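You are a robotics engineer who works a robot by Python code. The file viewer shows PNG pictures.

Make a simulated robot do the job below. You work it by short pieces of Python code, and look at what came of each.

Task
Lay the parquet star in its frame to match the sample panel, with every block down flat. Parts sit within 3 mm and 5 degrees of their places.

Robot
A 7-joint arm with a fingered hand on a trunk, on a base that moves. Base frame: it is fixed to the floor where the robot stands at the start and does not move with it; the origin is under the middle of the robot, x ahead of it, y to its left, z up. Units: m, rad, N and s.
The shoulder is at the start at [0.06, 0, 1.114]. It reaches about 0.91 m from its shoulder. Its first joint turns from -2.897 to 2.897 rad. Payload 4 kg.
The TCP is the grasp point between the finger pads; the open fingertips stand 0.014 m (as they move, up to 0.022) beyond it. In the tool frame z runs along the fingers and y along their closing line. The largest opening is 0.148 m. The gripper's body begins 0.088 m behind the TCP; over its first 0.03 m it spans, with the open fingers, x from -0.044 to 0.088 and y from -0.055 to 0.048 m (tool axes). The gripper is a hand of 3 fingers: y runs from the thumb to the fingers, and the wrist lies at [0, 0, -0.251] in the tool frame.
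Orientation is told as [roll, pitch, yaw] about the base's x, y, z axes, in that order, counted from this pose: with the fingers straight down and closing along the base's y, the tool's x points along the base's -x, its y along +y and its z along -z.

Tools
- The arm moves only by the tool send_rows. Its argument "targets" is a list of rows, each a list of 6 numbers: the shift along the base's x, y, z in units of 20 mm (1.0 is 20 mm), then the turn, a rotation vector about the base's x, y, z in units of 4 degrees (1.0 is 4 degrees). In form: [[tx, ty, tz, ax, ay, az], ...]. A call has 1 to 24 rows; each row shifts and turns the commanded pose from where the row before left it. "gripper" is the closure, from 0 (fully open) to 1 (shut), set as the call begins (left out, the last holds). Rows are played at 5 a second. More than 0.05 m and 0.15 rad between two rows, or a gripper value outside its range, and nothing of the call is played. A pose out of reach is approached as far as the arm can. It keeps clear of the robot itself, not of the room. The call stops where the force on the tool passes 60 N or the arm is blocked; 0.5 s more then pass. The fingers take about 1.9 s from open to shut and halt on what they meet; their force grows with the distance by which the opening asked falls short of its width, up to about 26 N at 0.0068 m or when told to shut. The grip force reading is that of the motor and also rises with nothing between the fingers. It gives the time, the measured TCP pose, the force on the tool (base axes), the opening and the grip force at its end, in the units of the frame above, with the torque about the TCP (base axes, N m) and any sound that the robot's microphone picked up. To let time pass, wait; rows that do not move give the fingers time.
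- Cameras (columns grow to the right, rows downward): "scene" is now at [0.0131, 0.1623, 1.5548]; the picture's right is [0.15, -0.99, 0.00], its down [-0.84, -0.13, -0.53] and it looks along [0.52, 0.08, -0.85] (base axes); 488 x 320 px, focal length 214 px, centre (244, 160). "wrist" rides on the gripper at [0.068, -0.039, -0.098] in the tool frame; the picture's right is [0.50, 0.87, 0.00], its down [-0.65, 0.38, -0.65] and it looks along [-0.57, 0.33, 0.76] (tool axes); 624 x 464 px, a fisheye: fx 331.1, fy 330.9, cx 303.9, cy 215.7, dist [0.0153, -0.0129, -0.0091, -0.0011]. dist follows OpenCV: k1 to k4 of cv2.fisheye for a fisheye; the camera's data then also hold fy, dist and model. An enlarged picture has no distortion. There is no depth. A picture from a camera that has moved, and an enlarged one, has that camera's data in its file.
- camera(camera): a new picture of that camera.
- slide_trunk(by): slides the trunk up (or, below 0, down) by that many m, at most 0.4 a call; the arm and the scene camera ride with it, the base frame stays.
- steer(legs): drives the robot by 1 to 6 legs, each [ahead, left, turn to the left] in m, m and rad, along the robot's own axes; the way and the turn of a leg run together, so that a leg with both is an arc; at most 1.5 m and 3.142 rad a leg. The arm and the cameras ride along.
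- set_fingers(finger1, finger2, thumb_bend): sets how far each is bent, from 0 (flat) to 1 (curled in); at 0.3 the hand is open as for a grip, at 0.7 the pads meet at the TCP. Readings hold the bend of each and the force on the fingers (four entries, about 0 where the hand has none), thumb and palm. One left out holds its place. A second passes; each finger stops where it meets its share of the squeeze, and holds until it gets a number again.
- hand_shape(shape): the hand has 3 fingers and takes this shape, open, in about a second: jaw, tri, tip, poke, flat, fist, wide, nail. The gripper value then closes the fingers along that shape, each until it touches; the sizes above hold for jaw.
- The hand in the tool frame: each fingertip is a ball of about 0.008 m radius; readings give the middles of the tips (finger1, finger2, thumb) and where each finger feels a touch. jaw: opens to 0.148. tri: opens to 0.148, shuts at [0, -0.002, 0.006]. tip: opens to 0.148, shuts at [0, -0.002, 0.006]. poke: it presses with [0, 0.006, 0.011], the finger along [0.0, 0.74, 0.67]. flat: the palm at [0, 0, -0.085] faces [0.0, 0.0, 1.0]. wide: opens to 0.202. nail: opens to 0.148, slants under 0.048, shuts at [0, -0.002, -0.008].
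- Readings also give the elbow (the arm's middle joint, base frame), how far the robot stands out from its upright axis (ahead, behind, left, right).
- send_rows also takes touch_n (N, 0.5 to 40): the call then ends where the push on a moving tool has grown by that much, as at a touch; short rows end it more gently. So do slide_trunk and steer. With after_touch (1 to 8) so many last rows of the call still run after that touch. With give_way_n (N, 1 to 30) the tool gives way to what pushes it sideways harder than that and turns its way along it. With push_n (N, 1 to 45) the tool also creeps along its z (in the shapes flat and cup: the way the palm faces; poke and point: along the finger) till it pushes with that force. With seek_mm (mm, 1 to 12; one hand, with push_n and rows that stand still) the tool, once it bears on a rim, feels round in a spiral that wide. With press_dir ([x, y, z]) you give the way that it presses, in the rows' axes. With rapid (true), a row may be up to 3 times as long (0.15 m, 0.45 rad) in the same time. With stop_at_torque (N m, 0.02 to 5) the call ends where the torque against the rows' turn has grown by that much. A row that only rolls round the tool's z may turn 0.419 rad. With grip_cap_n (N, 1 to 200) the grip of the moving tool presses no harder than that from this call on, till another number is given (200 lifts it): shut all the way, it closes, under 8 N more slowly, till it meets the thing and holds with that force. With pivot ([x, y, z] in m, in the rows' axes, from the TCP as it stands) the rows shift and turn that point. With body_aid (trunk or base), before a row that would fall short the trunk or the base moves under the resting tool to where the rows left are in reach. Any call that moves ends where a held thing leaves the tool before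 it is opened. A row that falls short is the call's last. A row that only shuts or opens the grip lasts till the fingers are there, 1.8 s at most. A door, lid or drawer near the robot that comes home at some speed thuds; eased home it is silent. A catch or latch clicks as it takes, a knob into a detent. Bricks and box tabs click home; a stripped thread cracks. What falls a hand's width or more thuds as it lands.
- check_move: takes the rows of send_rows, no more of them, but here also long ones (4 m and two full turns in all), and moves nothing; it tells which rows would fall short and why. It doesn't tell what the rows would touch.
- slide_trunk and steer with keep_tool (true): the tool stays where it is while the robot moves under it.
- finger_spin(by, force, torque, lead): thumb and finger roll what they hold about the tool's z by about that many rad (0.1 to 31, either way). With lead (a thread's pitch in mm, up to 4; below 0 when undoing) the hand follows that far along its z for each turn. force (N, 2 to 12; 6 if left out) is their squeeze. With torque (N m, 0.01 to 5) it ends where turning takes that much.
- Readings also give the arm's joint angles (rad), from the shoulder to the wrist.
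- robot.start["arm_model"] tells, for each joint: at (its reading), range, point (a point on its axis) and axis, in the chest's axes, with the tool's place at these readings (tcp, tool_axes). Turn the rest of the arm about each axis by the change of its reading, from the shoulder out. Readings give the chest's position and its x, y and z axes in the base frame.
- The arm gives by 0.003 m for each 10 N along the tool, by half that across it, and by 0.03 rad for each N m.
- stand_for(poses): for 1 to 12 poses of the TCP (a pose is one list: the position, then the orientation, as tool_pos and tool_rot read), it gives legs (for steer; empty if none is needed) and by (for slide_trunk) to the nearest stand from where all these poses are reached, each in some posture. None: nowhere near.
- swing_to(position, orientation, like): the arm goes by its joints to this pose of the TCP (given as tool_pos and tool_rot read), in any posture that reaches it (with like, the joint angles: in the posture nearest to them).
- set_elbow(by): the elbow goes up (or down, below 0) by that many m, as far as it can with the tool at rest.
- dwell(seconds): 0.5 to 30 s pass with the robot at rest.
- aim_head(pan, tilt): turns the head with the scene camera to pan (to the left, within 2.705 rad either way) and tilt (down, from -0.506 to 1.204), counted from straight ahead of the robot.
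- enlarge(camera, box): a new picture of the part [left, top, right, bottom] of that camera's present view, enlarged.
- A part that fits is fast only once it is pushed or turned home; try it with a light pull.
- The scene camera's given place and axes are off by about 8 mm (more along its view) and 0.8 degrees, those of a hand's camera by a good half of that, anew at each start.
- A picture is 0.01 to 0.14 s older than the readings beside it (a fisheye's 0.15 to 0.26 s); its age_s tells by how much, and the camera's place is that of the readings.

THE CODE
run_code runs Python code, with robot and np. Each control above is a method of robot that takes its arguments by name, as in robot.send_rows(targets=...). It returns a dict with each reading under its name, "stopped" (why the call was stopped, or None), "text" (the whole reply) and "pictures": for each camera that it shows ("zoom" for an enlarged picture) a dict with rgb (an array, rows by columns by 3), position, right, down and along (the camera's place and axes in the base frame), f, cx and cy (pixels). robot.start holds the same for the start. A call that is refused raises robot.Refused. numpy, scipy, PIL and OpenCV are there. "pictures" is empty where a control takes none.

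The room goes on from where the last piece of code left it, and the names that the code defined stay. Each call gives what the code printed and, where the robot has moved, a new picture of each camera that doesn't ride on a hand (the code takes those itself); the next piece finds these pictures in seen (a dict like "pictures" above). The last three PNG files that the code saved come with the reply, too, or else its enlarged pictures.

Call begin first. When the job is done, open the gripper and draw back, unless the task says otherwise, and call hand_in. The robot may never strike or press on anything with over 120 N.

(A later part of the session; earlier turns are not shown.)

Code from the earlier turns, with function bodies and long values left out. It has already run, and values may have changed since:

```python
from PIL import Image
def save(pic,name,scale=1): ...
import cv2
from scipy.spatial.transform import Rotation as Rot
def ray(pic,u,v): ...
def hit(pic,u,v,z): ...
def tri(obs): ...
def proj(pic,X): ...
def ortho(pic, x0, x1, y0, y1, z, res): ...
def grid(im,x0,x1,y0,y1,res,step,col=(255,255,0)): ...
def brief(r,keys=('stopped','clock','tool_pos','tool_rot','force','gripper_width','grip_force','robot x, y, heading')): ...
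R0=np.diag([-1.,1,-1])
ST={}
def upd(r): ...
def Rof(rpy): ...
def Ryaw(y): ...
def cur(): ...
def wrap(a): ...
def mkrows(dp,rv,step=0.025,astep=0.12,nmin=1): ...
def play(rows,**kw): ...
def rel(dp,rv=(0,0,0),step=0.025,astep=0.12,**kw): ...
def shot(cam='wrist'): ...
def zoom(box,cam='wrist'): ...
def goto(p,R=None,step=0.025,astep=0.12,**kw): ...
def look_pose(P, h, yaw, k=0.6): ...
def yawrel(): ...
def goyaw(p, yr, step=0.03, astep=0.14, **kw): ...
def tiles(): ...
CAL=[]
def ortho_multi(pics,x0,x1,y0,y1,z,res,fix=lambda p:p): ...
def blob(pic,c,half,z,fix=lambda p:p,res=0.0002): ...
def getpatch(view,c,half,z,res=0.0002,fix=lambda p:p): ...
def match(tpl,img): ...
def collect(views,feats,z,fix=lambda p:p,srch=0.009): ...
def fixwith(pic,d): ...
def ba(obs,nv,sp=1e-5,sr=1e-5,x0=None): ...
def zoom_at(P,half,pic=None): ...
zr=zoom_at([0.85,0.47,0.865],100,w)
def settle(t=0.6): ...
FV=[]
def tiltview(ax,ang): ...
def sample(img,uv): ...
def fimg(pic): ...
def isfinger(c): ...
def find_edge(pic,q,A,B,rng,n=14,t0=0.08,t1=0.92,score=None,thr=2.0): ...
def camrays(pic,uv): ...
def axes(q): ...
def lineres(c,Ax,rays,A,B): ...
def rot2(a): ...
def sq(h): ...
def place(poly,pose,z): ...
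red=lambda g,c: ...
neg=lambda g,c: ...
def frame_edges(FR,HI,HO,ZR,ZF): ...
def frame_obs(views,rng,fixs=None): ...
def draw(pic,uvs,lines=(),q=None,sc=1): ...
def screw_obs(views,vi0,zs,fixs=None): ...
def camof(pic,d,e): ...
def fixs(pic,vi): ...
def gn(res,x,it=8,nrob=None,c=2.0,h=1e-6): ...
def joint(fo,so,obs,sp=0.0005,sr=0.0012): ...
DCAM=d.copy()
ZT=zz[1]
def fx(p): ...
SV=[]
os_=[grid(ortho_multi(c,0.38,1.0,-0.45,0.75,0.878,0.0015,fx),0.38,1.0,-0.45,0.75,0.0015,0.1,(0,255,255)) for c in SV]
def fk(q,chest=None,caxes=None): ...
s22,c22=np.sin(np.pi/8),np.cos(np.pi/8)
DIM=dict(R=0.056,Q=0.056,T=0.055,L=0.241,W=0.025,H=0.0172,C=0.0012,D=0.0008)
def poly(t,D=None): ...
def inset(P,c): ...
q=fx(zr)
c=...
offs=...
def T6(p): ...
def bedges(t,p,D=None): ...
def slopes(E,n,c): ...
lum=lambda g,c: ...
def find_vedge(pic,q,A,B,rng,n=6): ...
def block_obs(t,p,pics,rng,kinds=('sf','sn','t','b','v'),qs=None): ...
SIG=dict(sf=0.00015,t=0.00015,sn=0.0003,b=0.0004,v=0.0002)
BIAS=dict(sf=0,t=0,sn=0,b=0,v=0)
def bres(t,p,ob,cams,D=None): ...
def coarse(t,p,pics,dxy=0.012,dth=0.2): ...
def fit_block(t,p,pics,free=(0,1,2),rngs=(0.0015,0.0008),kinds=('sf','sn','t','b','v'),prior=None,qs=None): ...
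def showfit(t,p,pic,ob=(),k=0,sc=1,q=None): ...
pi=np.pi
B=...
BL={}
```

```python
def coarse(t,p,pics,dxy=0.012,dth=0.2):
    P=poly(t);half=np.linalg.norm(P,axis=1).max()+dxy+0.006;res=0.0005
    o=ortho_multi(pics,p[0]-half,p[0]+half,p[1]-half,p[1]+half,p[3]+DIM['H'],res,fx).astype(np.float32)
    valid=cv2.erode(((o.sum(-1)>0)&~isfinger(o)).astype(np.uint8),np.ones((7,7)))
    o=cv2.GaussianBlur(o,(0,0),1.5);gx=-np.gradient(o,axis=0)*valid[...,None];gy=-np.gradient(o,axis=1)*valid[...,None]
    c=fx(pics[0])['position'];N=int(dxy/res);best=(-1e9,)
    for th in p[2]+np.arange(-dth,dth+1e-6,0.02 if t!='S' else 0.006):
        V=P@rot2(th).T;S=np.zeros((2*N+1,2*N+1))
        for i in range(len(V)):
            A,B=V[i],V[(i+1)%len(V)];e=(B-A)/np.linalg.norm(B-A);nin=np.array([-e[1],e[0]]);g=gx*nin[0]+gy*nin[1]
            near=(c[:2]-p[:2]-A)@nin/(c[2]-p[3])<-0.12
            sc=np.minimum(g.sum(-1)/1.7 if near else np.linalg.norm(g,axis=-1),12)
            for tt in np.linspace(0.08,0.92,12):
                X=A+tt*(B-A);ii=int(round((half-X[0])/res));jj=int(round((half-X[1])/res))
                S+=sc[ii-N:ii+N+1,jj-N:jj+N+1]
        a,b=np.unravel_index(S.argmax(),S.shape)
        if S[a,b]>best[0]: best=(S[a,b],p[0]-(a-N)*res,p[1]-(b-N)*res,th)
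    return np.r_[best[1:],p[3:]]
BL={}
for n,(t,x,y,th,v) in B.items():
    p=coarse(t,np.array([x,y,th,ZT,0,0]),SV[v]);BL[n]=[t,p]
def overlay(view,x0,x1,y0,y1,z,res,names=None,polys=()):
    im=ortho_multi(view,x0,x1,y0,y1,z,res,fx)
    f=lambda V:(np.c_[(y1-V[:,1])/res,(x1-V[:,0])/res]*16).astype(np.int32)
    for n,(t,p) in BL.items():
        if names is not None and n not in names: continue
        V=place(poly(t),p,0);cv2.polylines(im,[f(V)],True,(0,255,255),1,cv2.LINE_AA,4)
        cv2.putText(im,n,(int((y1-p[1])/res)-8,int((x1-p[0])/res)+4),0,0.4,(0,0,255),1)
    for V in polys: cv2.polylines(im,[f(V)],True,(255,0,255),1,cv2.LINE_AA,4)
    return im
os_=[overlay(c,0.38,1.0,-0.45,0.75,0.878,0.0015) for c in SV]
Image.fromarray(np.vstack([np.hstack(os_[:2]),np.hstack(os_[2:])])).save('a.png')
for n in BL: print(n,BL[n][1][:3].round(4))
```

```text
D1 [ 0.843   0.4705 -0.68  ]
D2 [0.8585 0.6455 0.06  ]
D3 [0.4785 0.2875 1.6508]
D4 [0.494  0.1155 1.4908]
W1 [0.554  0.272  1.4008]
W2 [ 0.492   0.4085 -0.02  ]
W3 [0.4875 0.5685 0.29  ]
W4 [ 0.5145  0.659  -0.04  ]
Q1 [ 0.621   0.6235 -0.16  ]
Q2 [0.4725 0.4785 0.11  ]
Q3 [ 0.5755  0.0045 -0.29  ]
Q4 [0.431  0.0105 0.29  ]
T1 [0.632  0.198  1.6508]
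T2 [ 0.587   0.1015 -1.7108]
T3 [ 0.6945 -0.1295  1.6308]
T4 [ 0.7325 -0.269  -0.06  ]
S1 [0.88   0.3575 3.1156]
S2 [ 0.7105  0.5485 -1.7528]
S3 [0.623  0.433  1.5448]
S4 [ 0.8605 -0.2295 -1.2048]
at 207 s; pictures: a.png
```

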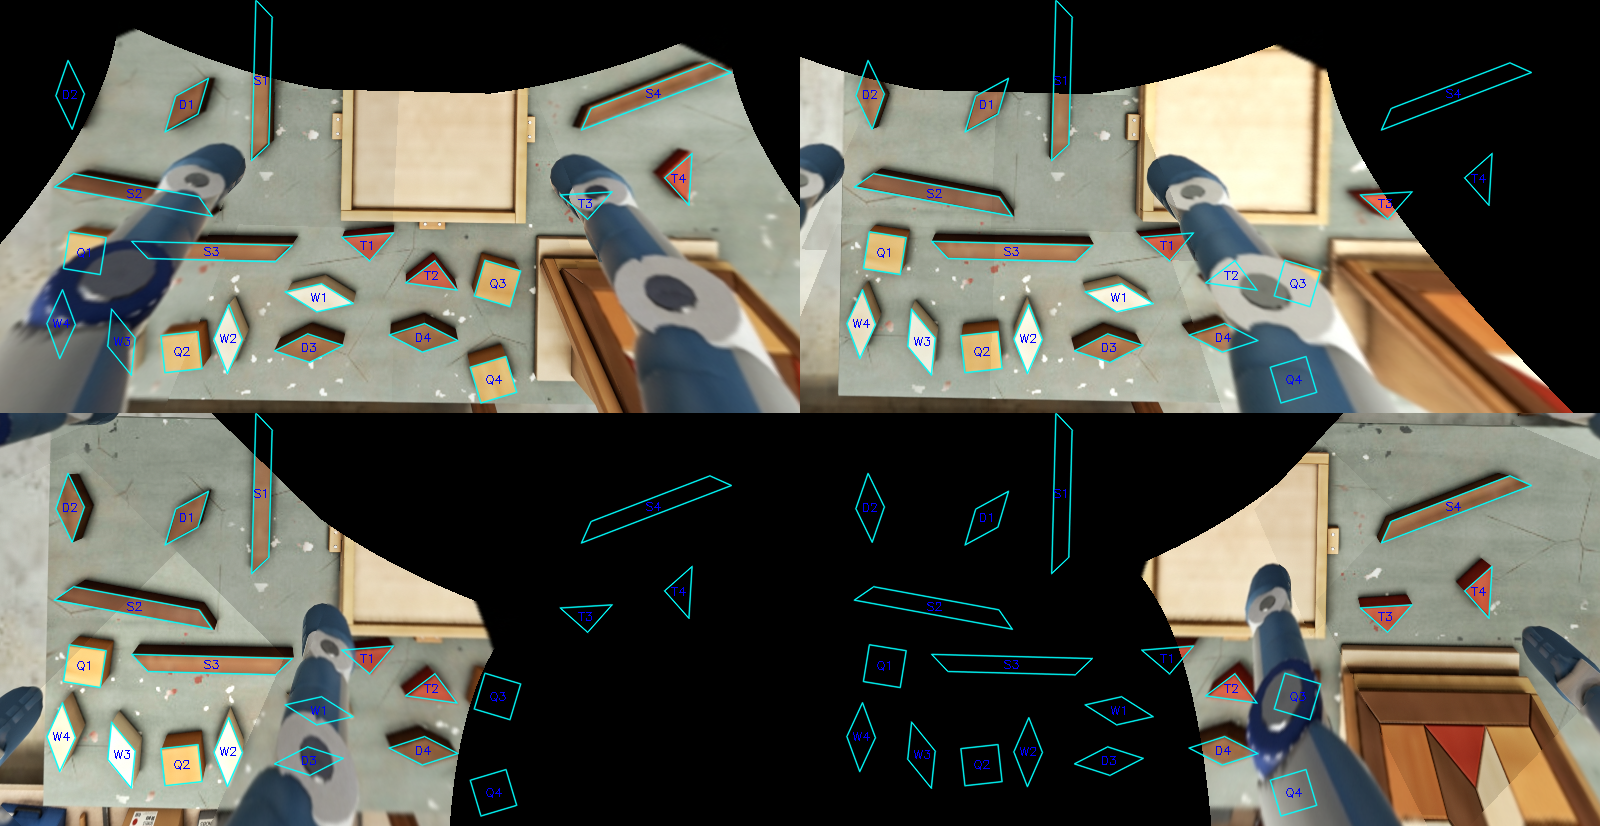

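```python
def zoom_pts(P,pic=None,margin=12,minhalf=40):
    pic=pic or shot();uv,_=proj(fx(pic),np.asarray(P))
    lo=uv.min(0)-margin;hi=uv.max(0)+margin;c=(lo+hi)/2;h=np.maximum((hi-lo)/2,minhalf)
    lo=np.maximum(c-h,[0,0]);hi=np.minimum(c+h,[624,464])
    return zoom([lo[0],lo[1],hi[0],hi[1]])
def bpts(t,p):
    E=bedges(t,p);n=len(poly(t));return np.array([E[k,i][0] for k in('b','t') for i in range(n)])
def view_block(n,w=None):
    t,p=BL[n];w=w or shot()
    if t!='S': return [w,zoom_pts(bpts(t,p),w,15)]
    P=bpts(t,p);c=P.mean(0);out=[w]
    for sel in([0,1,4,5],[2,3,6,7]):
        out.append(zoom_pts(np.vstack([P[sel],c+(P[sel]-c)*0.1]),w,15))
    return out
MV={}
def mview(n,yr,h,k=0.6):
    t,R=look_pose(BL[n][1][:2],h,ST['robot x, y, heading'][2]+yr,k)
    r=goyaw(t,yr);settle();print(n,yr,t.round(3),r['joint angles'],r['force']);MV.setdefault(n,[]).append(view_block(n))
for yr in (0.9,-0.5,-1.7): mview('S4',yr,0.14)
for yr in (-1.4,-0.3,0.8): mview('T4',yr,0.07,0.7)
goyaw((0.85,-0.15,1.02),0.3);goyaw((0.85,0.35,1.02),0.3)
for yr in (0.3,-1.2,-2.6,-4.2): mview('D1',yr,0.07,0.7)
ims=[]
for n in MV:
    for v in MV[n]:
        t,p=BL[n];p=coarse(t,p,v,0.005,0.06);p,st,ob=fit_block(t,p,v[1:]);print(n,p[:3].round(4),st);ims.append(cv2.resize(showfit(t,p,v[1],ob),(400,400)))
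Image.fromarray(np.vstack([np.hstack(ims[:5]),np.hstack(ims[5:10])])).save('a.png')
```

```text
S4 0.9 [ 0.87  -0.166  1.001] [0.037, 0.559, 0.89, 1.777, -0.496, 1.049, -1.445] [0.8, -1.0, 1.2]
S4 -0.5 [ 0.925 -0.228  1.001] [-0.365, 0.456, 0.572, 1.787, -0.297, 0.977, -0.007] [-0.2, 0.0, -0.2]
S4 -1.7 [ 0.885 -0.289  1.001] [-0.654, 0.621, 0.278, 1.45, -0.175, 1.098, 1.089] [0.0, 0.7, 0.3]
T4 -1.4 [ 0.758 -0.299  0.931] [-0.576, 1.044, 0.286, 0.887, -0.26, 1.241, 0.644] [-0.2, -0.2, 0.1]
T4 -0.3 [ 0.771 -0.26   0.931] [-0.384, 0.941, 0.522, 1.173, -0.457, 1.136, -0.363] [0.1, -0.7, 0.1]
T4 0.8 [ 0.742 -0.231  0.931] [-0.239, 1.026, 0.726, 1.114, -0.651, 1.222, -1.447] [0.0, 0.6, -0.8]
D1 0.3 [0.87  0.499 0.931] [1.133, 0.81, 0.492, 1.41, -0.414, 1.026, -2.424] [-0.3, 0.0, -0.8]
D1 -1.2 [0.874 0.446 0.931] [0.86, 0.649, 0.148, 1.625, -0.12, 0.88, -1.033] [-0.6, 0.0, -0.2]
D1 -2.6 [0.824 0.436 0.931] [0.56, 0.726, -0.183, 1.484, 0.145, 0.944, 0.25] [-0.1, 0.3, 0.4]
D1 -4.2 [0.809 0.49  0.931] [0.466, 0.92, -0.497, 1.208, 0.436, 1.121, 1.646] [-0.3, 0.6, 0.4]
S4 [ 0.8615 -0.2294 -1.2061] (108, 0.69, 1.0)
S4 [ 0.8596 -0.2249 -1.2026] (121, 1.13, 0.75)
S4 [ 0.8599 -0.2266 -1.2043] (94, 1.01, 0.89)
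T4 [ 0.7328 -0.2669 -0.0188] (94, 1.34, 0.84)
T4 [ 0.731  -0.2674 -0.0317] (73, 0.74, 0.75)
T4 [ 0.7327 -0.2704 -0.0284] (104, 1.35, 0.74)
D1 [ 0.844   0.4686 -0.6595] (120, 1.11, 0.79)
D1 [ 0.8439  0.47   -0.6573] (66, 0.72, 1.0)
D1 [ 0.8452  0.4714 -0.6632] (117, 0.86, 0.98)
D1 [ 0.8466  0.4671 -0.6643] (60, 0.16, 1.0)
at 241 s; pictures: scene, a.png
```

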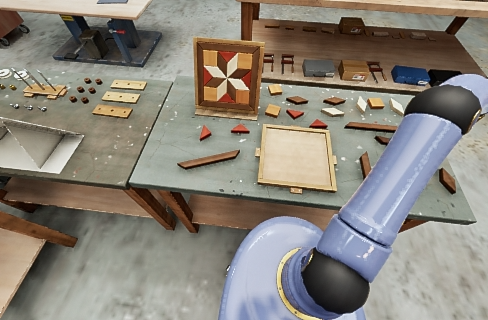

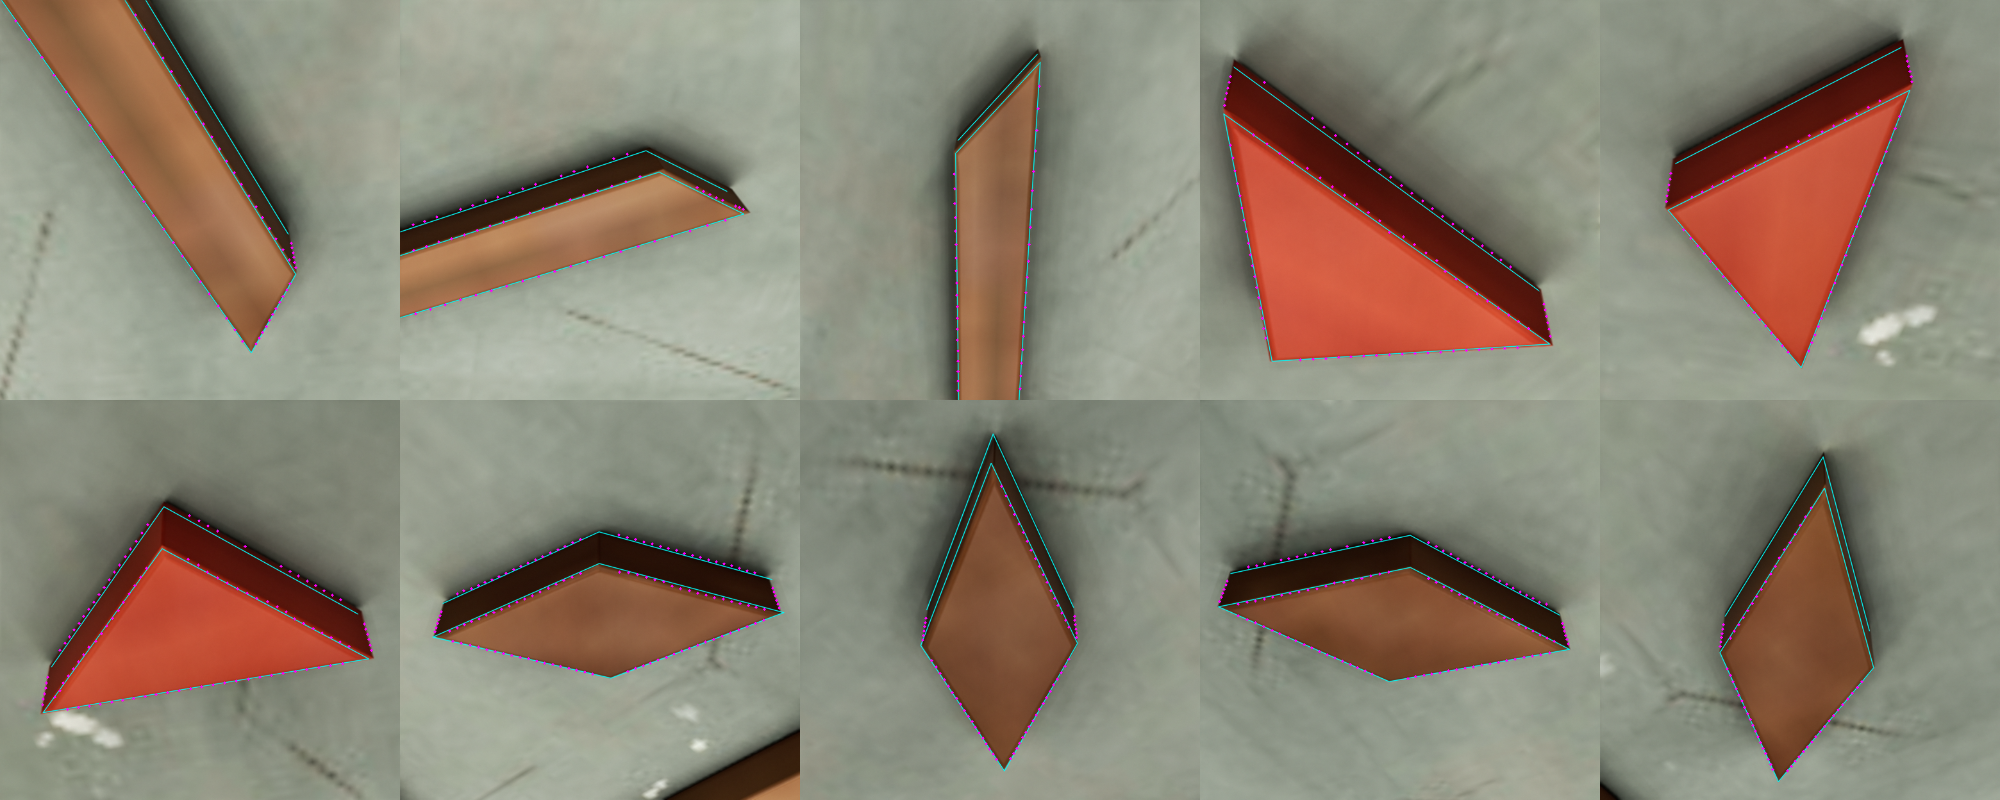

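```python
names=list(MV);keys=['R','T','L','W','H']
VP={}
for n in names:
    for j,v in enumerate(MV[n]):
        t,p=BL[n];p=coarse(t,p,v,0.005,0.06);p,st,ob=fit_block(t,p,v[1:],free=(0,1,2,3));VP[n,j]=p
for rep in range(2):
    OB={k:block_obs(BL[k[0]][0],VP[k],MV[k[0]][k[1]][1:],0.0012) for k in VP};ks=list(VP)
    def res(x,split=False):
        D=dict(DIM);D.update(zip(keys,x[:5]));Pz=x[7:7+12].reshape(3,4);Ev=x[19:].reshape(-1,6);out=[]
        BIAS['sn'],BIAS['b']=x[5],x[6]
        for e,k in zip(Ev,ks):
            cam=camof(MV[k[0]][k[1]][0],DCAM,e);out.append(bres(BL[k[0]][0],np.r_[Pz[names.index(k[0])],0,0],OB[k],[cam]*3,D)/1.5)
        if split: return out
        return np.r_[np.concatenate(out),Ev[:,:3].ravel()/0.0006,Ev[:,3:].ravel()/0.0012,x[5:7]/0.0005]
    x0=np.r_[[DIM[k] for k in keys],0,0,np.concatenate([BL[n][1][:4] for n in names]),np.zeros(6*len(ks))]
    x,cov=gn(res,x0,5,sum(len(o) for o in res(x0,True)))
    print((x[:7]*1000).round(2),(np.sqrt(np.diag(cov))[:7]*1000).round(2));print(x[7:19].reshape(3,4).round(4),[round(float(np.median(abs(o))),2) for o in res(x,True)])
    DIM.update(zip(keys,x[:5]))
    for k in VP: VP[k],st,ob=fit_block(BL[k[0]][0],VP[k],MV[k[0]][k[1]][1:],free=(0,1,2,3))
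print((x[19:].reshape(-1,6)*1000).round(2))
for i,n in enumerate(names): BL[n][1][:4]=x[7+4*i:11+4*i]
for k in VP: print(k,VP[k][:4].round(4))
```

```text
[ 55.03  55.17 240.92  25.41  18.94   0.24   0.25] [0.16 0.23 0.8  0.09 0.59 0.04 0.29]
[[ 0.8611 -0.2264 -1.2049  0.8603]
 [ 0.7336 -0.2678 -0.0285  0.8614]
 [ 0.8444  0.4692 -0.6629  0.861 ]] [0.13, 0.29, 0.22, 0.07, 0.11, 0.21, 0.3, 0.07, 0.34, 0.15]
[ 55.04  55.15 240.97  25.41  18.91   0.25   0.25] [0.16 0.23 0.8  0.09 0.59 0.04 0.29]
[[ 0.8611 -0.2264 -1.2049  0.8603]
 [ 0.7337 -0.2678 -0.0284  0.8615]
 [ 0.8443  0.4692 -0.6629  0.8611]] [0.13, 0.3, 0.2, 0.08, 0.11, 0.2, 0.28, 0.07, 0.33, 0.15]
[[-0.42  0.31 -0.5   0.94  0.32  0.82]
 [-0.48 -0.48 -0.48 -1.21 -0.62 -0.77]
 [ 0.9   0.18  0.98  0.67 -0.57 -0.57]
 [-0.27  0.62  0.3   0.36  0.29 -0.02]
 [ 0.15 -0.85 -0.04 -0.61 -0.02  0.7 ]
 [ 0.12  0.23 -0.26  0.19 -0.37 -0.32]
 [-0.05  0.03  0.87 -0.7   0.1  -0.44]
 [-0.22 -0.02  0.46  0.28  0.41  0.  ]
 [ 0.1  -0.41 -0.39 -0.35 -0.32  0.04]
 [ 0.17  0.4  -0.94  0.46  0.34  0.51]]
('S4', 0) [ 0.8615 -0.2269 -1.2063  0.861 ]
('S4', 1) [ 0.8615 -0.2256 -1.203   0.861 ]
('S4', 2) [ 0.8597 -0.2259 -1.2043  0.8585]
('T4', 0) [ 0.7341 -0.2686 -0.0294  0.8613]
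('T4', 1) [ 0.7335 -0.2668 -0.0296  0.8615]
('T4', 2) [ 0.7335 -0.268  -0.0266  0.8618]
('D1', 0) [ 0.8444  0.4692 -0.6615  0.86  ]
('D1', 1) [ 0.8446  0.4692 -0.6628  0.8605]
('D1', 2) [ 0.8442  0.4697 -0.6636  0.8615]
('D1', 3) [ 0.8443  0.4686 -0.6633  0.862 ]
at 241 s; pictures: none, as the robot has not moved
```

```python
DIM.update(R=0.0551,T=0.0550,Q=0.0554,L=0.2415,W=0.0254,H=0.0186,C=0.0015,D=0.0014)
BIAS.update(sn=0.00025,b=0.0001)
r=goyaw((0.84,0.55,0.98),-2.5);r=goyaw((0.84,0.56,0.96),-0.66,gripper=0.72)
r=goyaw((0.84,0.56,0.90),-0.66,step=0.015);settle()
w=shot();save(w,'w.png',1.5)
z=zoom([190,100,420,330]);save(z,'z.png',1.5)
r=rel([0,0,-0.035],step=0.0015,touch_n=2.0);print(r['text'])
r=settle(1.0);print(r['text'])
w2=shot()
r=rel([0,0,0.03],step=0.01)
```

```text
STOP stopped in row 20: the force on the tool changed by as much as was asked; the commanded pose now lies on the row's line, as far along as the tool got
clock: 254.5
tool_pos: [0.84, 0.5603, 0.8752]
tool_rot: [0.001, 0.0, 2.48]
force: [0.2, 0.6, 0.7]
moment: [0.02, 0.0, -0.02]
gripper_width: 0.0419
grip_force: 0.1
shape: jaw
bend: [0.59, 0.59, 0.59]
finger forces: [0.6, 0.1, 0.1, 0.1, 0.1, 0.0]
fingertips: [[0.0242, 0.0144, 0.0057], [-0.0248, 0.015, 0.0056], [0.0002, -0.0276, 0.0061]]
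touch: [[0.0235, 0.0122, 0.0152], -, -]
joint angles: [0.946, 1.049, 0.182, 1.044, -0.178, 1.063, -1.681]
elbow: [1.0508, 0.3453, 1.2512]
joints allow a turn about the tool's z of: [5.236, -1.571]
trunk travel left (down, up): [-0.55, 0.04]
robot x, y, heading: [1.2941, 0.0978, 3.138]
stands out: [0.527, 0.351, 0.335, 0.521]
chest position: [1.2962, 0.0977, 1.1146]
chest axes: [[-1.0, 0.004, -0.0001], [-0.004, -1.0, 0.0001], [-0.0001, 0.0001, 1.0]]
head pan, tilt: [0.098, 0.998]
stopped in row 20: the force on the tool changed by as much as was asked; the commanded pose now lies on the row's line, as far along as the tool got
clock: 255.5
tool_pos: [0.84, 0.5603, 0.8752]
tool_rot: [0.001, 0.0, 2.48]
force: [-0.4, 0.6, -0.1]
mean force: [-0.19, 0.14, 0.79]
moment: [0.03, 0.02, 0.02]
gripper_width: 0.0422
grip_force: 0.0
shape: jaw
bend: [0.59, 0.59, 0.59]
finger forces: [0.1, 0.0, 0.0, 0.0, 0.3, 0.1]
fingertips: [[0.025, 0.0152, 0.0062], [-0.0248, 0.015, 0.0056], [0.0002, -0.0276, 0.0061]]
joint angles: [0.946, 1.049, 0.182, 1.044, -0.178, 1.063, -1.681]
elbow: [1.0508, 0.3453, 1.2512]
trunk travel left (down, up): [-0.55, 0.04]
robot x, y, heading: [1.2941, 0.0978, 3.138]
stands out: [0.527, 0.351, 0.335, 0.521]
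chest position: [1.2962, 0.0977, 1.1146]
chest axes: [[-1.0, 0.004, 0.0], [-0.004, -1.0, 0.0001], [0.0, 0.0001, 1.0]]
head pan, tilt: [0.098, 0.998]
at 257 s; pictures: scene, w.png, z.png
```

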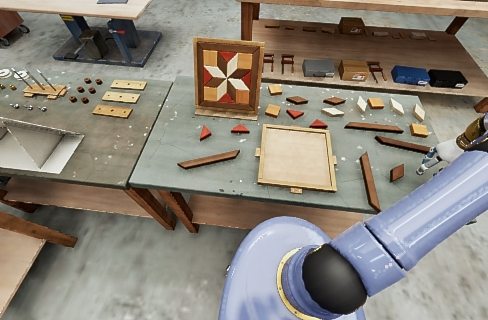

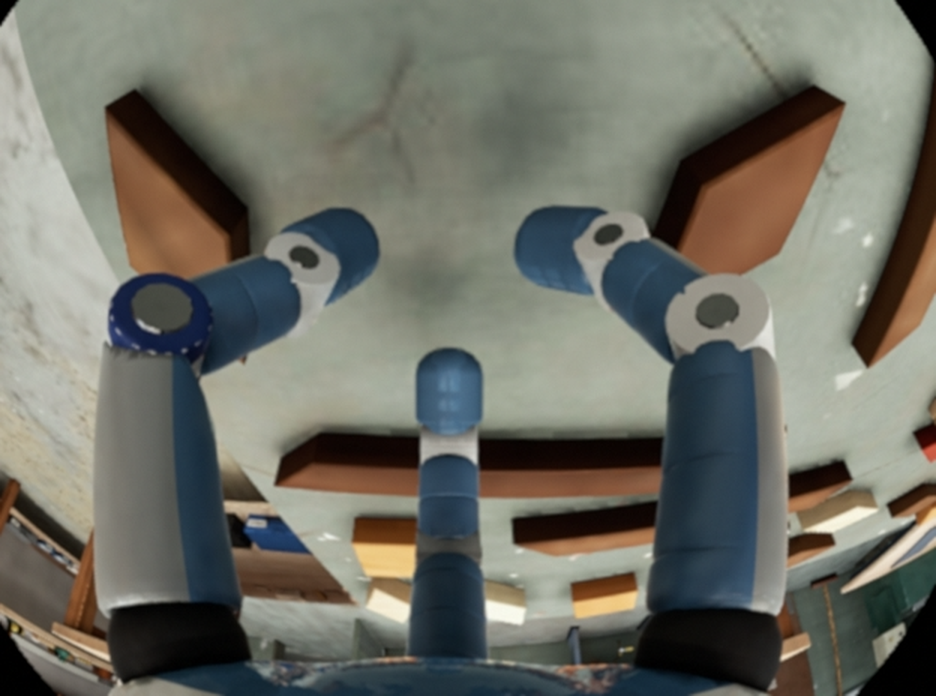

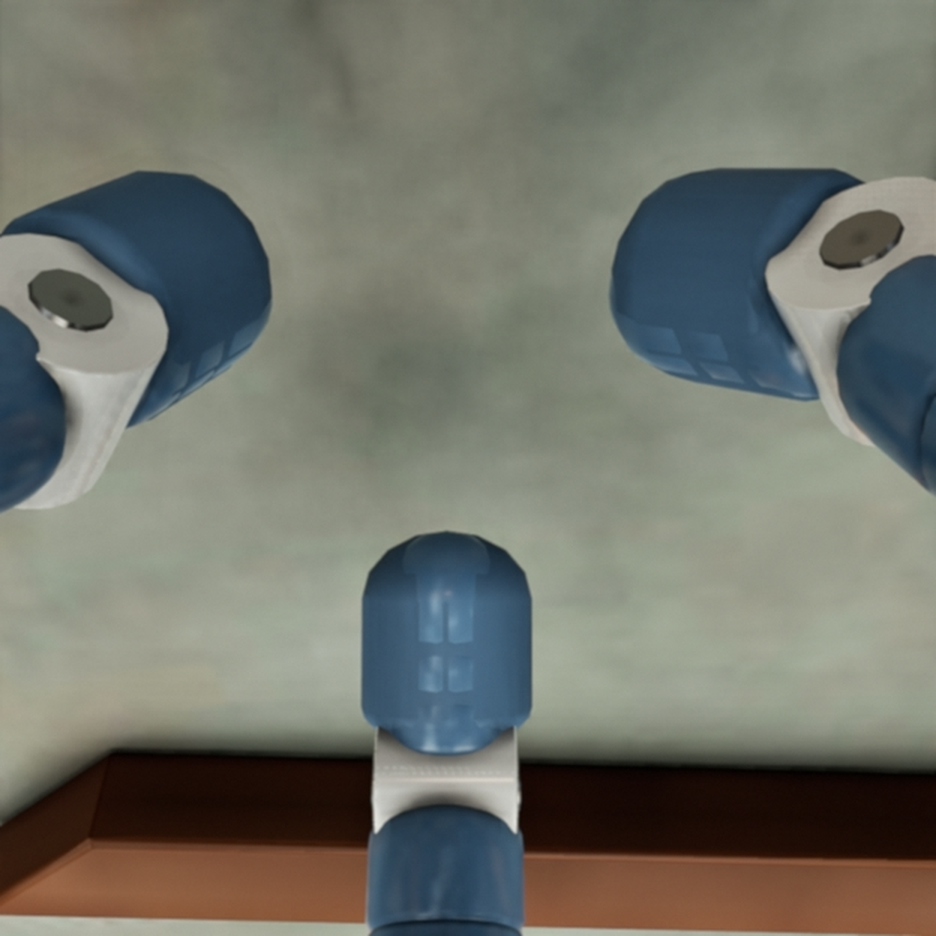

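```python
allp=[v[0] for v in CAL+FV+SV]+[v[0] for n in MV for v in MV[n]]
cp=np.array([p['tR'].T@(p['position']-p['tp']) for p in allp]);print(cp.mean(0).round(5),cp.std(0).round(5),len(cp))
cr=Rot.from_matrix(np.array([axes(p)@p['tR'] for p in allp]));CTn=cr.mean().as_matrix();print(CTn.round(4),(cr*cr.mean().inv()).as_rotvec().std(0))
CAMP=np.array([0.0785*np.cos(pi/6),-0.0785*0.5,-0.098]);CAMPm=cp.mean(0)
CAMP=(CAMP+CAMPm)/2;print(CAMP)
def toolof(pic):
    A=axes(pic);U,_,V=np.linalg.svd(A);A=U@V;R=A.T@CTn;return pic['position']-R@CAMP,R
def yawof(R): v=R[:,1];return np.arctan2(-v[0],v[1])
def tiltof(R): return Rot.from_matrix(Ryaw(yawof(R))@R.T).as_rotvec()
def measure(n,dxy=0.005,dth=0.08,w=None,show=None):
    t,p=BL[n];v=view_block(n,w);p=coarse(t,p,v,dxy,dth)
    p,st,ob=fit_block(t,p,v[1:],free=(0,1,2,3),prior=[.01,.01,.2,.0005,1,1])
    if show: Image.fromarray(np.hstack([showfit(t,p,x,ob,k) for k,x in enumerate(v[1:])])).save(show)
    return p,st,v
def yr_of(yaw): return wrap(yaw-ST['robot x, y, heading'][2]+1.9)-1.9
p=BL['D1'][1];yaw=p[2]+pi;g=rot2(yaw)@[0,0.002]
r=goyaw((*(p[:2]+g),0.93),yr_of(yaw),gripper=0.55);r=goyaw((*(p[:2]+g),0.915),yr_of(yaw),step=0.01);settle()
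p,st,v=measure('D1',show='z.png');tp,tR=toolof(v[0]);print(p.round(4),st,tp.round(4),yawof(tR),tiltof(tR),ST['tool_pos'],ST['tool_rot']);save(v[0],'w.png',1.5)
```

```text
[ 0.06814 -0.0393  -0.09824] [0.00077 0.00099 0.00059] 30
[[ 0.5006  0.8657  0.0004]
 [-0.655   0.379  -0.6537]
 [-0.5661  0.327   0.7567]] [0.00152921 0.00184352 0.00175254]
[ 0.06806246 -0.03927278 -0.09811902]
[ 0.8445  0.4695 -0.6663  0.8619  0.      0.    ] (102, 0.2, 1.0) [0.8426 0.466  0.9157] 2.479653674836827 [ 0.0023327  -0.00111206 -0.0000007 ] [0.8424, 0.4658, 0.9142] [0.002, -0.001, 2.48]
at 259 s; pictures: scene, z.png, w.png
```

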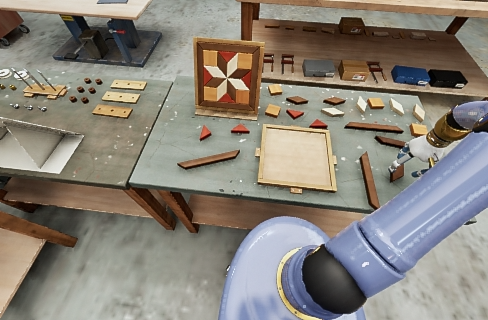

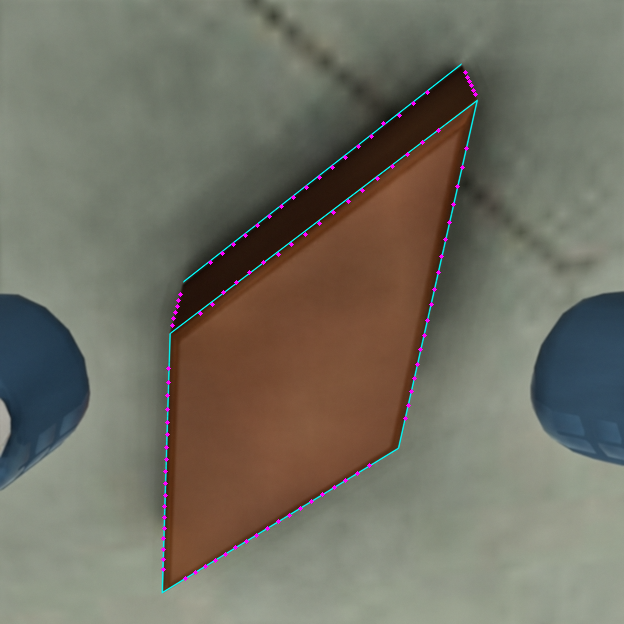

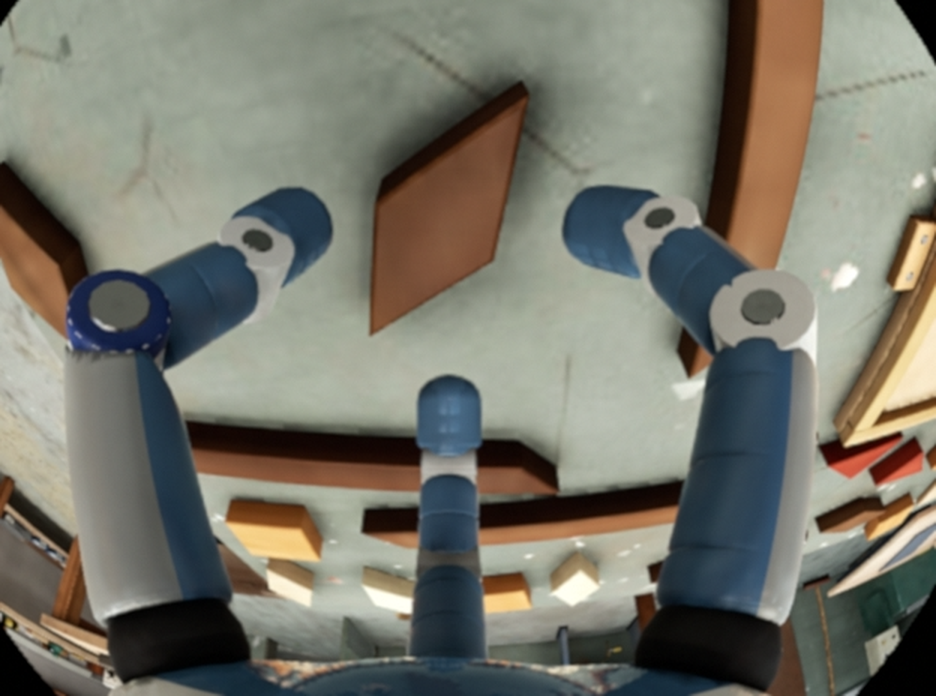

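```python
BL['D1'][1]=p
def fing(r): print({k:r.get(k) for k in('tool_pos','tool_rot','force','gripper_width','grip_force','bend','finger forces','fingertips','touch')})
yaw=p[2]+pi;tgt=np.r_[p[:2]+rot2(yaw)@[0,0.002],p[3]+0.0215]
dp=tgt-tp;rv=tiltof(tR)+[0,0,wrap(yaw-yawof(tR))]
r=rel([dp[0],dp[1],dp[2]*0.3],rv,step=0.005);r=rel([0,0,dp[2]*0.7],step=0.005);settle()
p1,st,v=measure('D1',0.002,0.02);tp,tR=toolof(v[0]);print('rel before',(p1[[0,1,3]]-tp).round(4),st)
r=play([[0]*6]*8,gripper=1.0,grip_cap_n=8);fing(r);r=settle();fing(r)
p2,st,v=measure('D1',0.004,0.1,show='z.png');tp,tR=toolof(v[0]);print('rel after',(p2[[0,1,3]]-tp).round(4),p2[2]-p1[2],st);save(v[0],'w.png',1.5)
```

```text
rel before [ 0.0006  0.0026 -0.0214] (102, 0.25, 0.95)
{'tool_pos': [0.8436, 0.4663, 0.8831], 'tool_rot': [-0.006, -0.003, 2.471], 'force': [-0.2, -0.3, -0.2], 'gripper_width': 0.0422, 'grip_force': 8.0, 'bend': [0.6, 0.59, 0.59], 'finger forces': [4.4, 6.5, 0.0, 0.1, 9.7, 0.0], 'fingertips': [[0.0226, 0.0138, 0.0043], [-0.0244, 0.0152, 0.0051], [0.001, -0.0302, 0.0063]], 'touch': [[0.0194, 0.0092, 0.0045], [-0.0232, 0.0099, 0.0055], [-0.0014, -0.0237, 0.0063]]}
{'tool_pos': [0.8436, 0.4663, 0.8831], 'tool_rot': [-0.006, -0.003, 2.471], 'force': [-0.3, 0.1, 0.4], 'gripper_width': 0.0422, 'grip_force': 7.9, 'bend': [0.6, 0.59, 0.59], 'finger forces': [4.3, 6.8, 0.1, 0.0, 10.1, 0.1], 'fingertips': [[0.0226, 0.0138, 0.0043], [-0.0255, 0.0148, 0.0047], [0.001, -0.0302, 0.0063]], 'touch': [[0.0198, 0.0089, 0.0051], [-0.023, 0.0095, 0.0047], [-0.0013, -0.0243, 0.0063]]}
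rel after [ 0.0019  0.0026 -0.0208] 0.037023154658187174 (77, 0.38, 1.0)
at 266 s; pictures: scene, z.png, w.png
```

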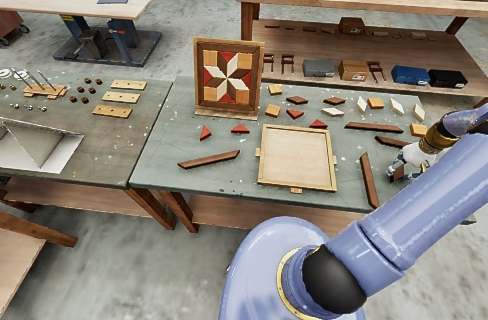

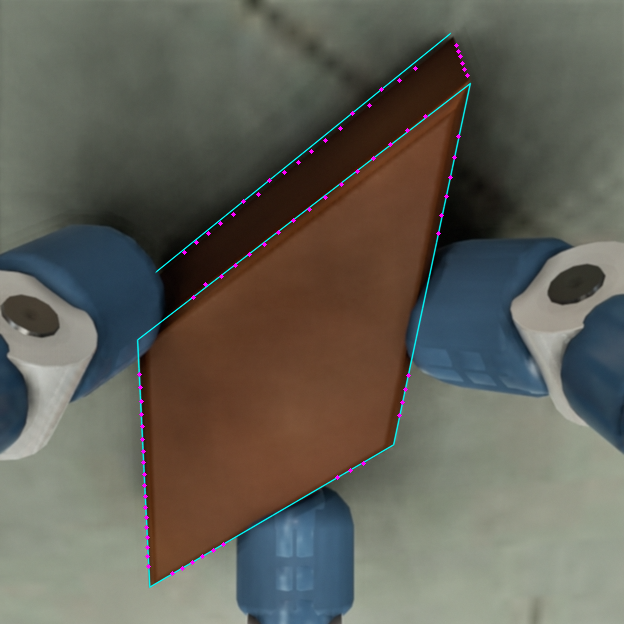

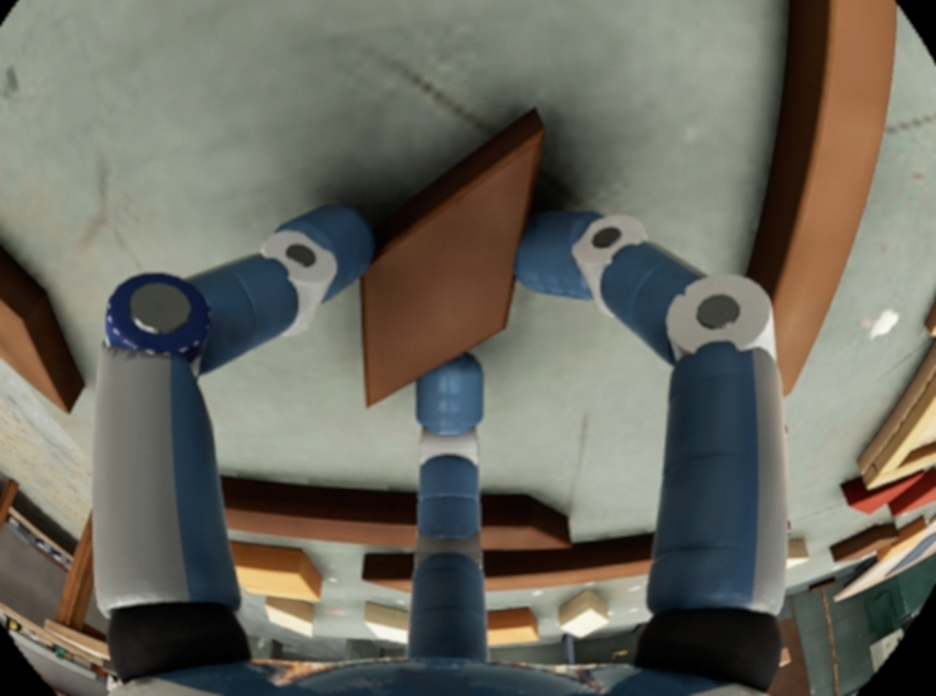

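```python
def p2T(p): return T6(p)
def T2p(R,o):
    zax=R[:,2];ax=np.cross([0,0,1.],zax);s=np.linalg.norm(ax);rv=ax/max(s,1e-12)*np.arcsin(min(s,1))
    Rz=Rot.from_rotvec(rv).as_matrix().T@R
    return np.array([o[0],o[1],np.arctan2(Rz[1,0],Rz[0,0]),o[2],rv[0],rv[1]])
def to_hand(p,pic):  # pose in the hand frame (z up, thumb at -y, origin TCP)
    tp,tR=toolof(pic);Hh=tR@R0;R,o=T6(p);return T2p(Hh.T@R,Hh.T@(o-tp))
def from_hand(h,pic=None,pose=None):
    tp,tR=toolof(pic) if pose is None else pose;Hh=tR@R0;R,o=T6(h);return T2p(Hh@R,Hh@o+tp)
def inhand(n,h,show=None,w=None,prior=(.003,.003,.05,.001,.02,.02),dxy=None):
    t=BL[n][0];w=w or shot();BL[n][1]=from_hand(h,w);v=view_block(n,w);p=BL[n][1]
    if dxy: p=coarse(t,p,v,dxy,0.06)
    p,st,ob=fit_block(t,p,v[1:],free=range(6),prior=prior,rngs=(0.0015,0.0008,0.0006));BL[n][1]=p
    if show: Image.fromarray(np.hstack([showfit(t,p,x,ob,k) for k,x in enumerate(v[1:])])).save(show)
    return to_hand(p,w),st,v
def fmt(h): return '[x %.2f y %.2f z %.2f mm | th %.1f rx %.1f ry %.1f mrad]'%(h[0]*1e3,h[1]*1e3,h[3]*1e3,h[2]*1e3,h[4]*1e3,h[5]*1e3)
h=to_hand(p2,v[0]);print(fmt(h))
r=rel([0,0,0.012],step=0.004);r=rel([0,0,0.03],step=0.01);r=settle();fing(r)
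h1,st,v=inhand('D1',h,'z.png');print(fmt(h1),st)
settle(3);h2,st,v=inhand('D1',h1);print(fmt(h2),st)
r=goyaw((0.81,0.10,0.95),-1.5);settle();fing(r)
h3,st,v=inhand('D1',h2,'z2.png');print(fmt(h3),st);save(v[0],'w.png',1.5)
```

```text
[x 0.01 y -3.11 z -20.81 mm | th -3098.3 rx 6.8 ry 6.3 mrad]
{'tool_pos': [0.8458, 0.4674, 0.9258], 'tool_rot': [-0.004, -0.003, 2.471], 'force': [0.1, -0.6, 0.0], 'gripper_width': 0.0431, 'grip_force': 7.8, 'bend': [0.6, 0.59, 0.58], 'finger forces': [4.1, 6.1, 0.1, 0.0, 10.1, 0.0], 'fingertips': [[0.0233, 0.0122, 0.0046], [-0.0245, 0.0142, 0.0046], [0.001, -0.0302, 0.0063]], 'touch': [[0.0208, 0.0074, 0.0056], [-0.0227, 0.0095, 0.0043], [-0.0013, -0.0253, 0.006]]}
[x 0.09 y -3.20 z -21.31 mm | th -3078.6 rx 33.0 ry -6.9 mrad] (78, 0.24, 1.0)
[x 0.10 y -3.17 z -21.34 mm | th -3078.6 rx 34.5 ry -7.3 mrad] (79, 0.25, 1.0)
{'tool_pos': [0.8105, 0.1012, 0.9482], 'tool_rot': [0.0, -0.001, 1.641], 'force': [-0.4, 0.2, 0.1], 'gripper_width': 0.0425, 'grip_force': 8.2, 'bend': [0.6, 0.59, 0.58], 'finger forces': [3.6, 6.1, 0.1, 0.0, 9.4, 0.0], 'fingertips': [[0.0233, 0.0122, 0.0046], [-0.0248, 0.0139, 0.0052], [0.001, -0.0302, 0.0063]], 'touch': [[0.0212, 0.0074, 0.0054], [-0.023, 0.0092, 0.0053], [-0.0016, -0.0247, 0.0072]]}
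[x 0.25 y -3.07 z -21.60 mm | th -3085.2 rx 25.3 ry -4.1 mrad] (81, 0.24, 0.99)
at 276 s; pictures: scene, z.png, z2.png, w.png
```

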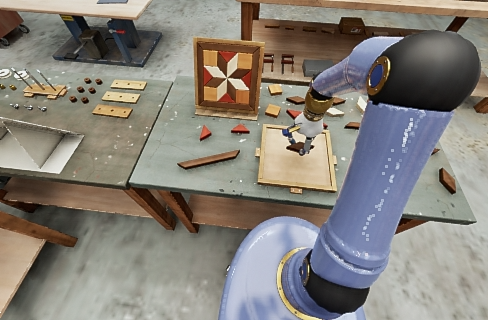

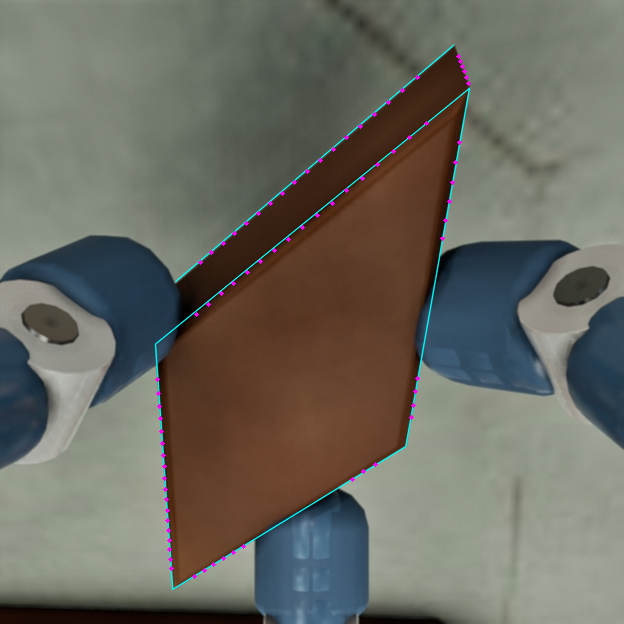

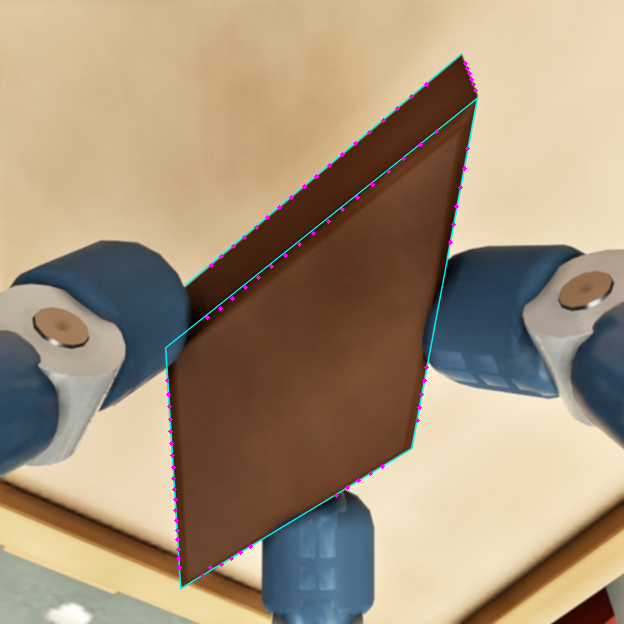

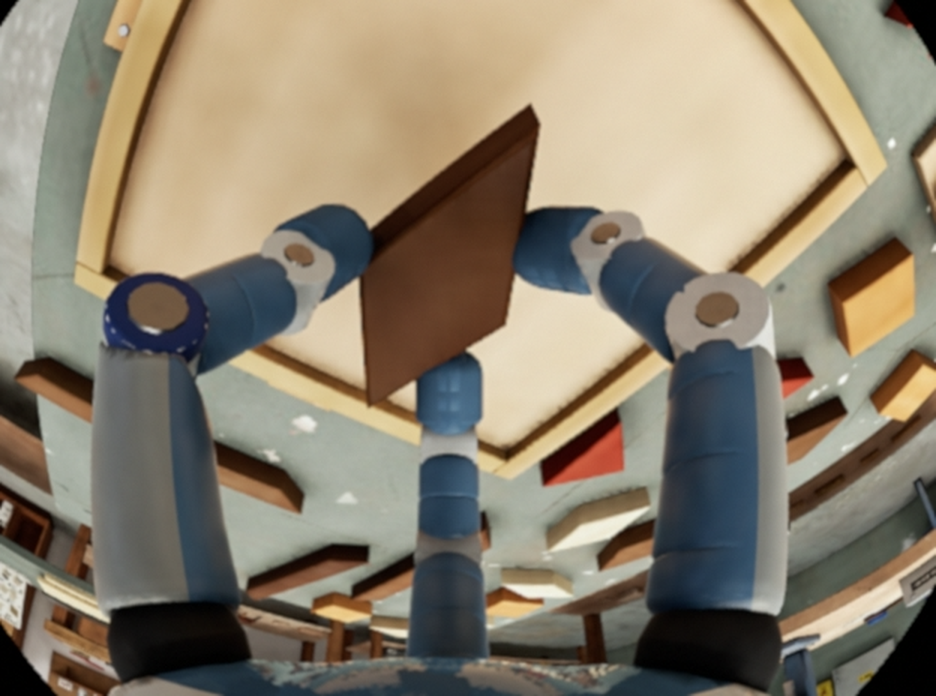

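```python
w=v[0];tp,tR=toolof(w);q=fx(w)
def toolray(u,v_): return tR.T@(q['position']-tp),tR.T@ray(q,u,v_)
for nm,(u,v_,off) in dict(d28=(304,258,.009),m28=(162,313,.012),b28=(175,640,.011),d82=(131,187,.009),m82=(100,307,.012),d41=(257,241,.009),m41=(119,305,.012)).items():
    o,d_=toolray(u/1.5,v_/1.5);P=o+d_*(off-o[0])/d_[0];print(nm,P.round(4))
for nm,(u,v_,off) in dict(d28=(609,233,.009),m28=(717,311,.012),d82=(766,186,.009),m82=(800,307,.012),d41=(659,217,.009),m41=(763,306,.012)).items():
    o,d_=toolray(u/1.5,v_/1.5);n=np.array([0.5,-0.866,0]);P=o+d_*(off-o@n)/(d_@n);print('f1',nm,round(P@[0.866,0.5,0],4),P[2].round(4))
z=zoom([215,60,310,160],'scene');save(z,'z.png',2)
```

```text
d28 [ 0.009  -0.0379 -0.0162]
m28 [ 0.012  -0.0552 -0.0466]
b28 [ 0.011  -0.0385 -0.0894]
d82 [ 0.009  -0.0772 -0.0175]
m82 [ 0.012  -0.0642 -0.0505]
d41 [ 0.009  -0.048  -0.0172]
m41 [ 0.012  -0.0618 -0.0486]
f1 d28 0.0438 -0.0112
f1 m28 0.0539 -0.0453
f1 d82 0.0774 -0.0178
f1 m82 0.0654 -0.0511
f1 d41 0.0546 -0.0131
f1 m41 0.0605 -0.0481
at 276 s; pictures: z.png
```

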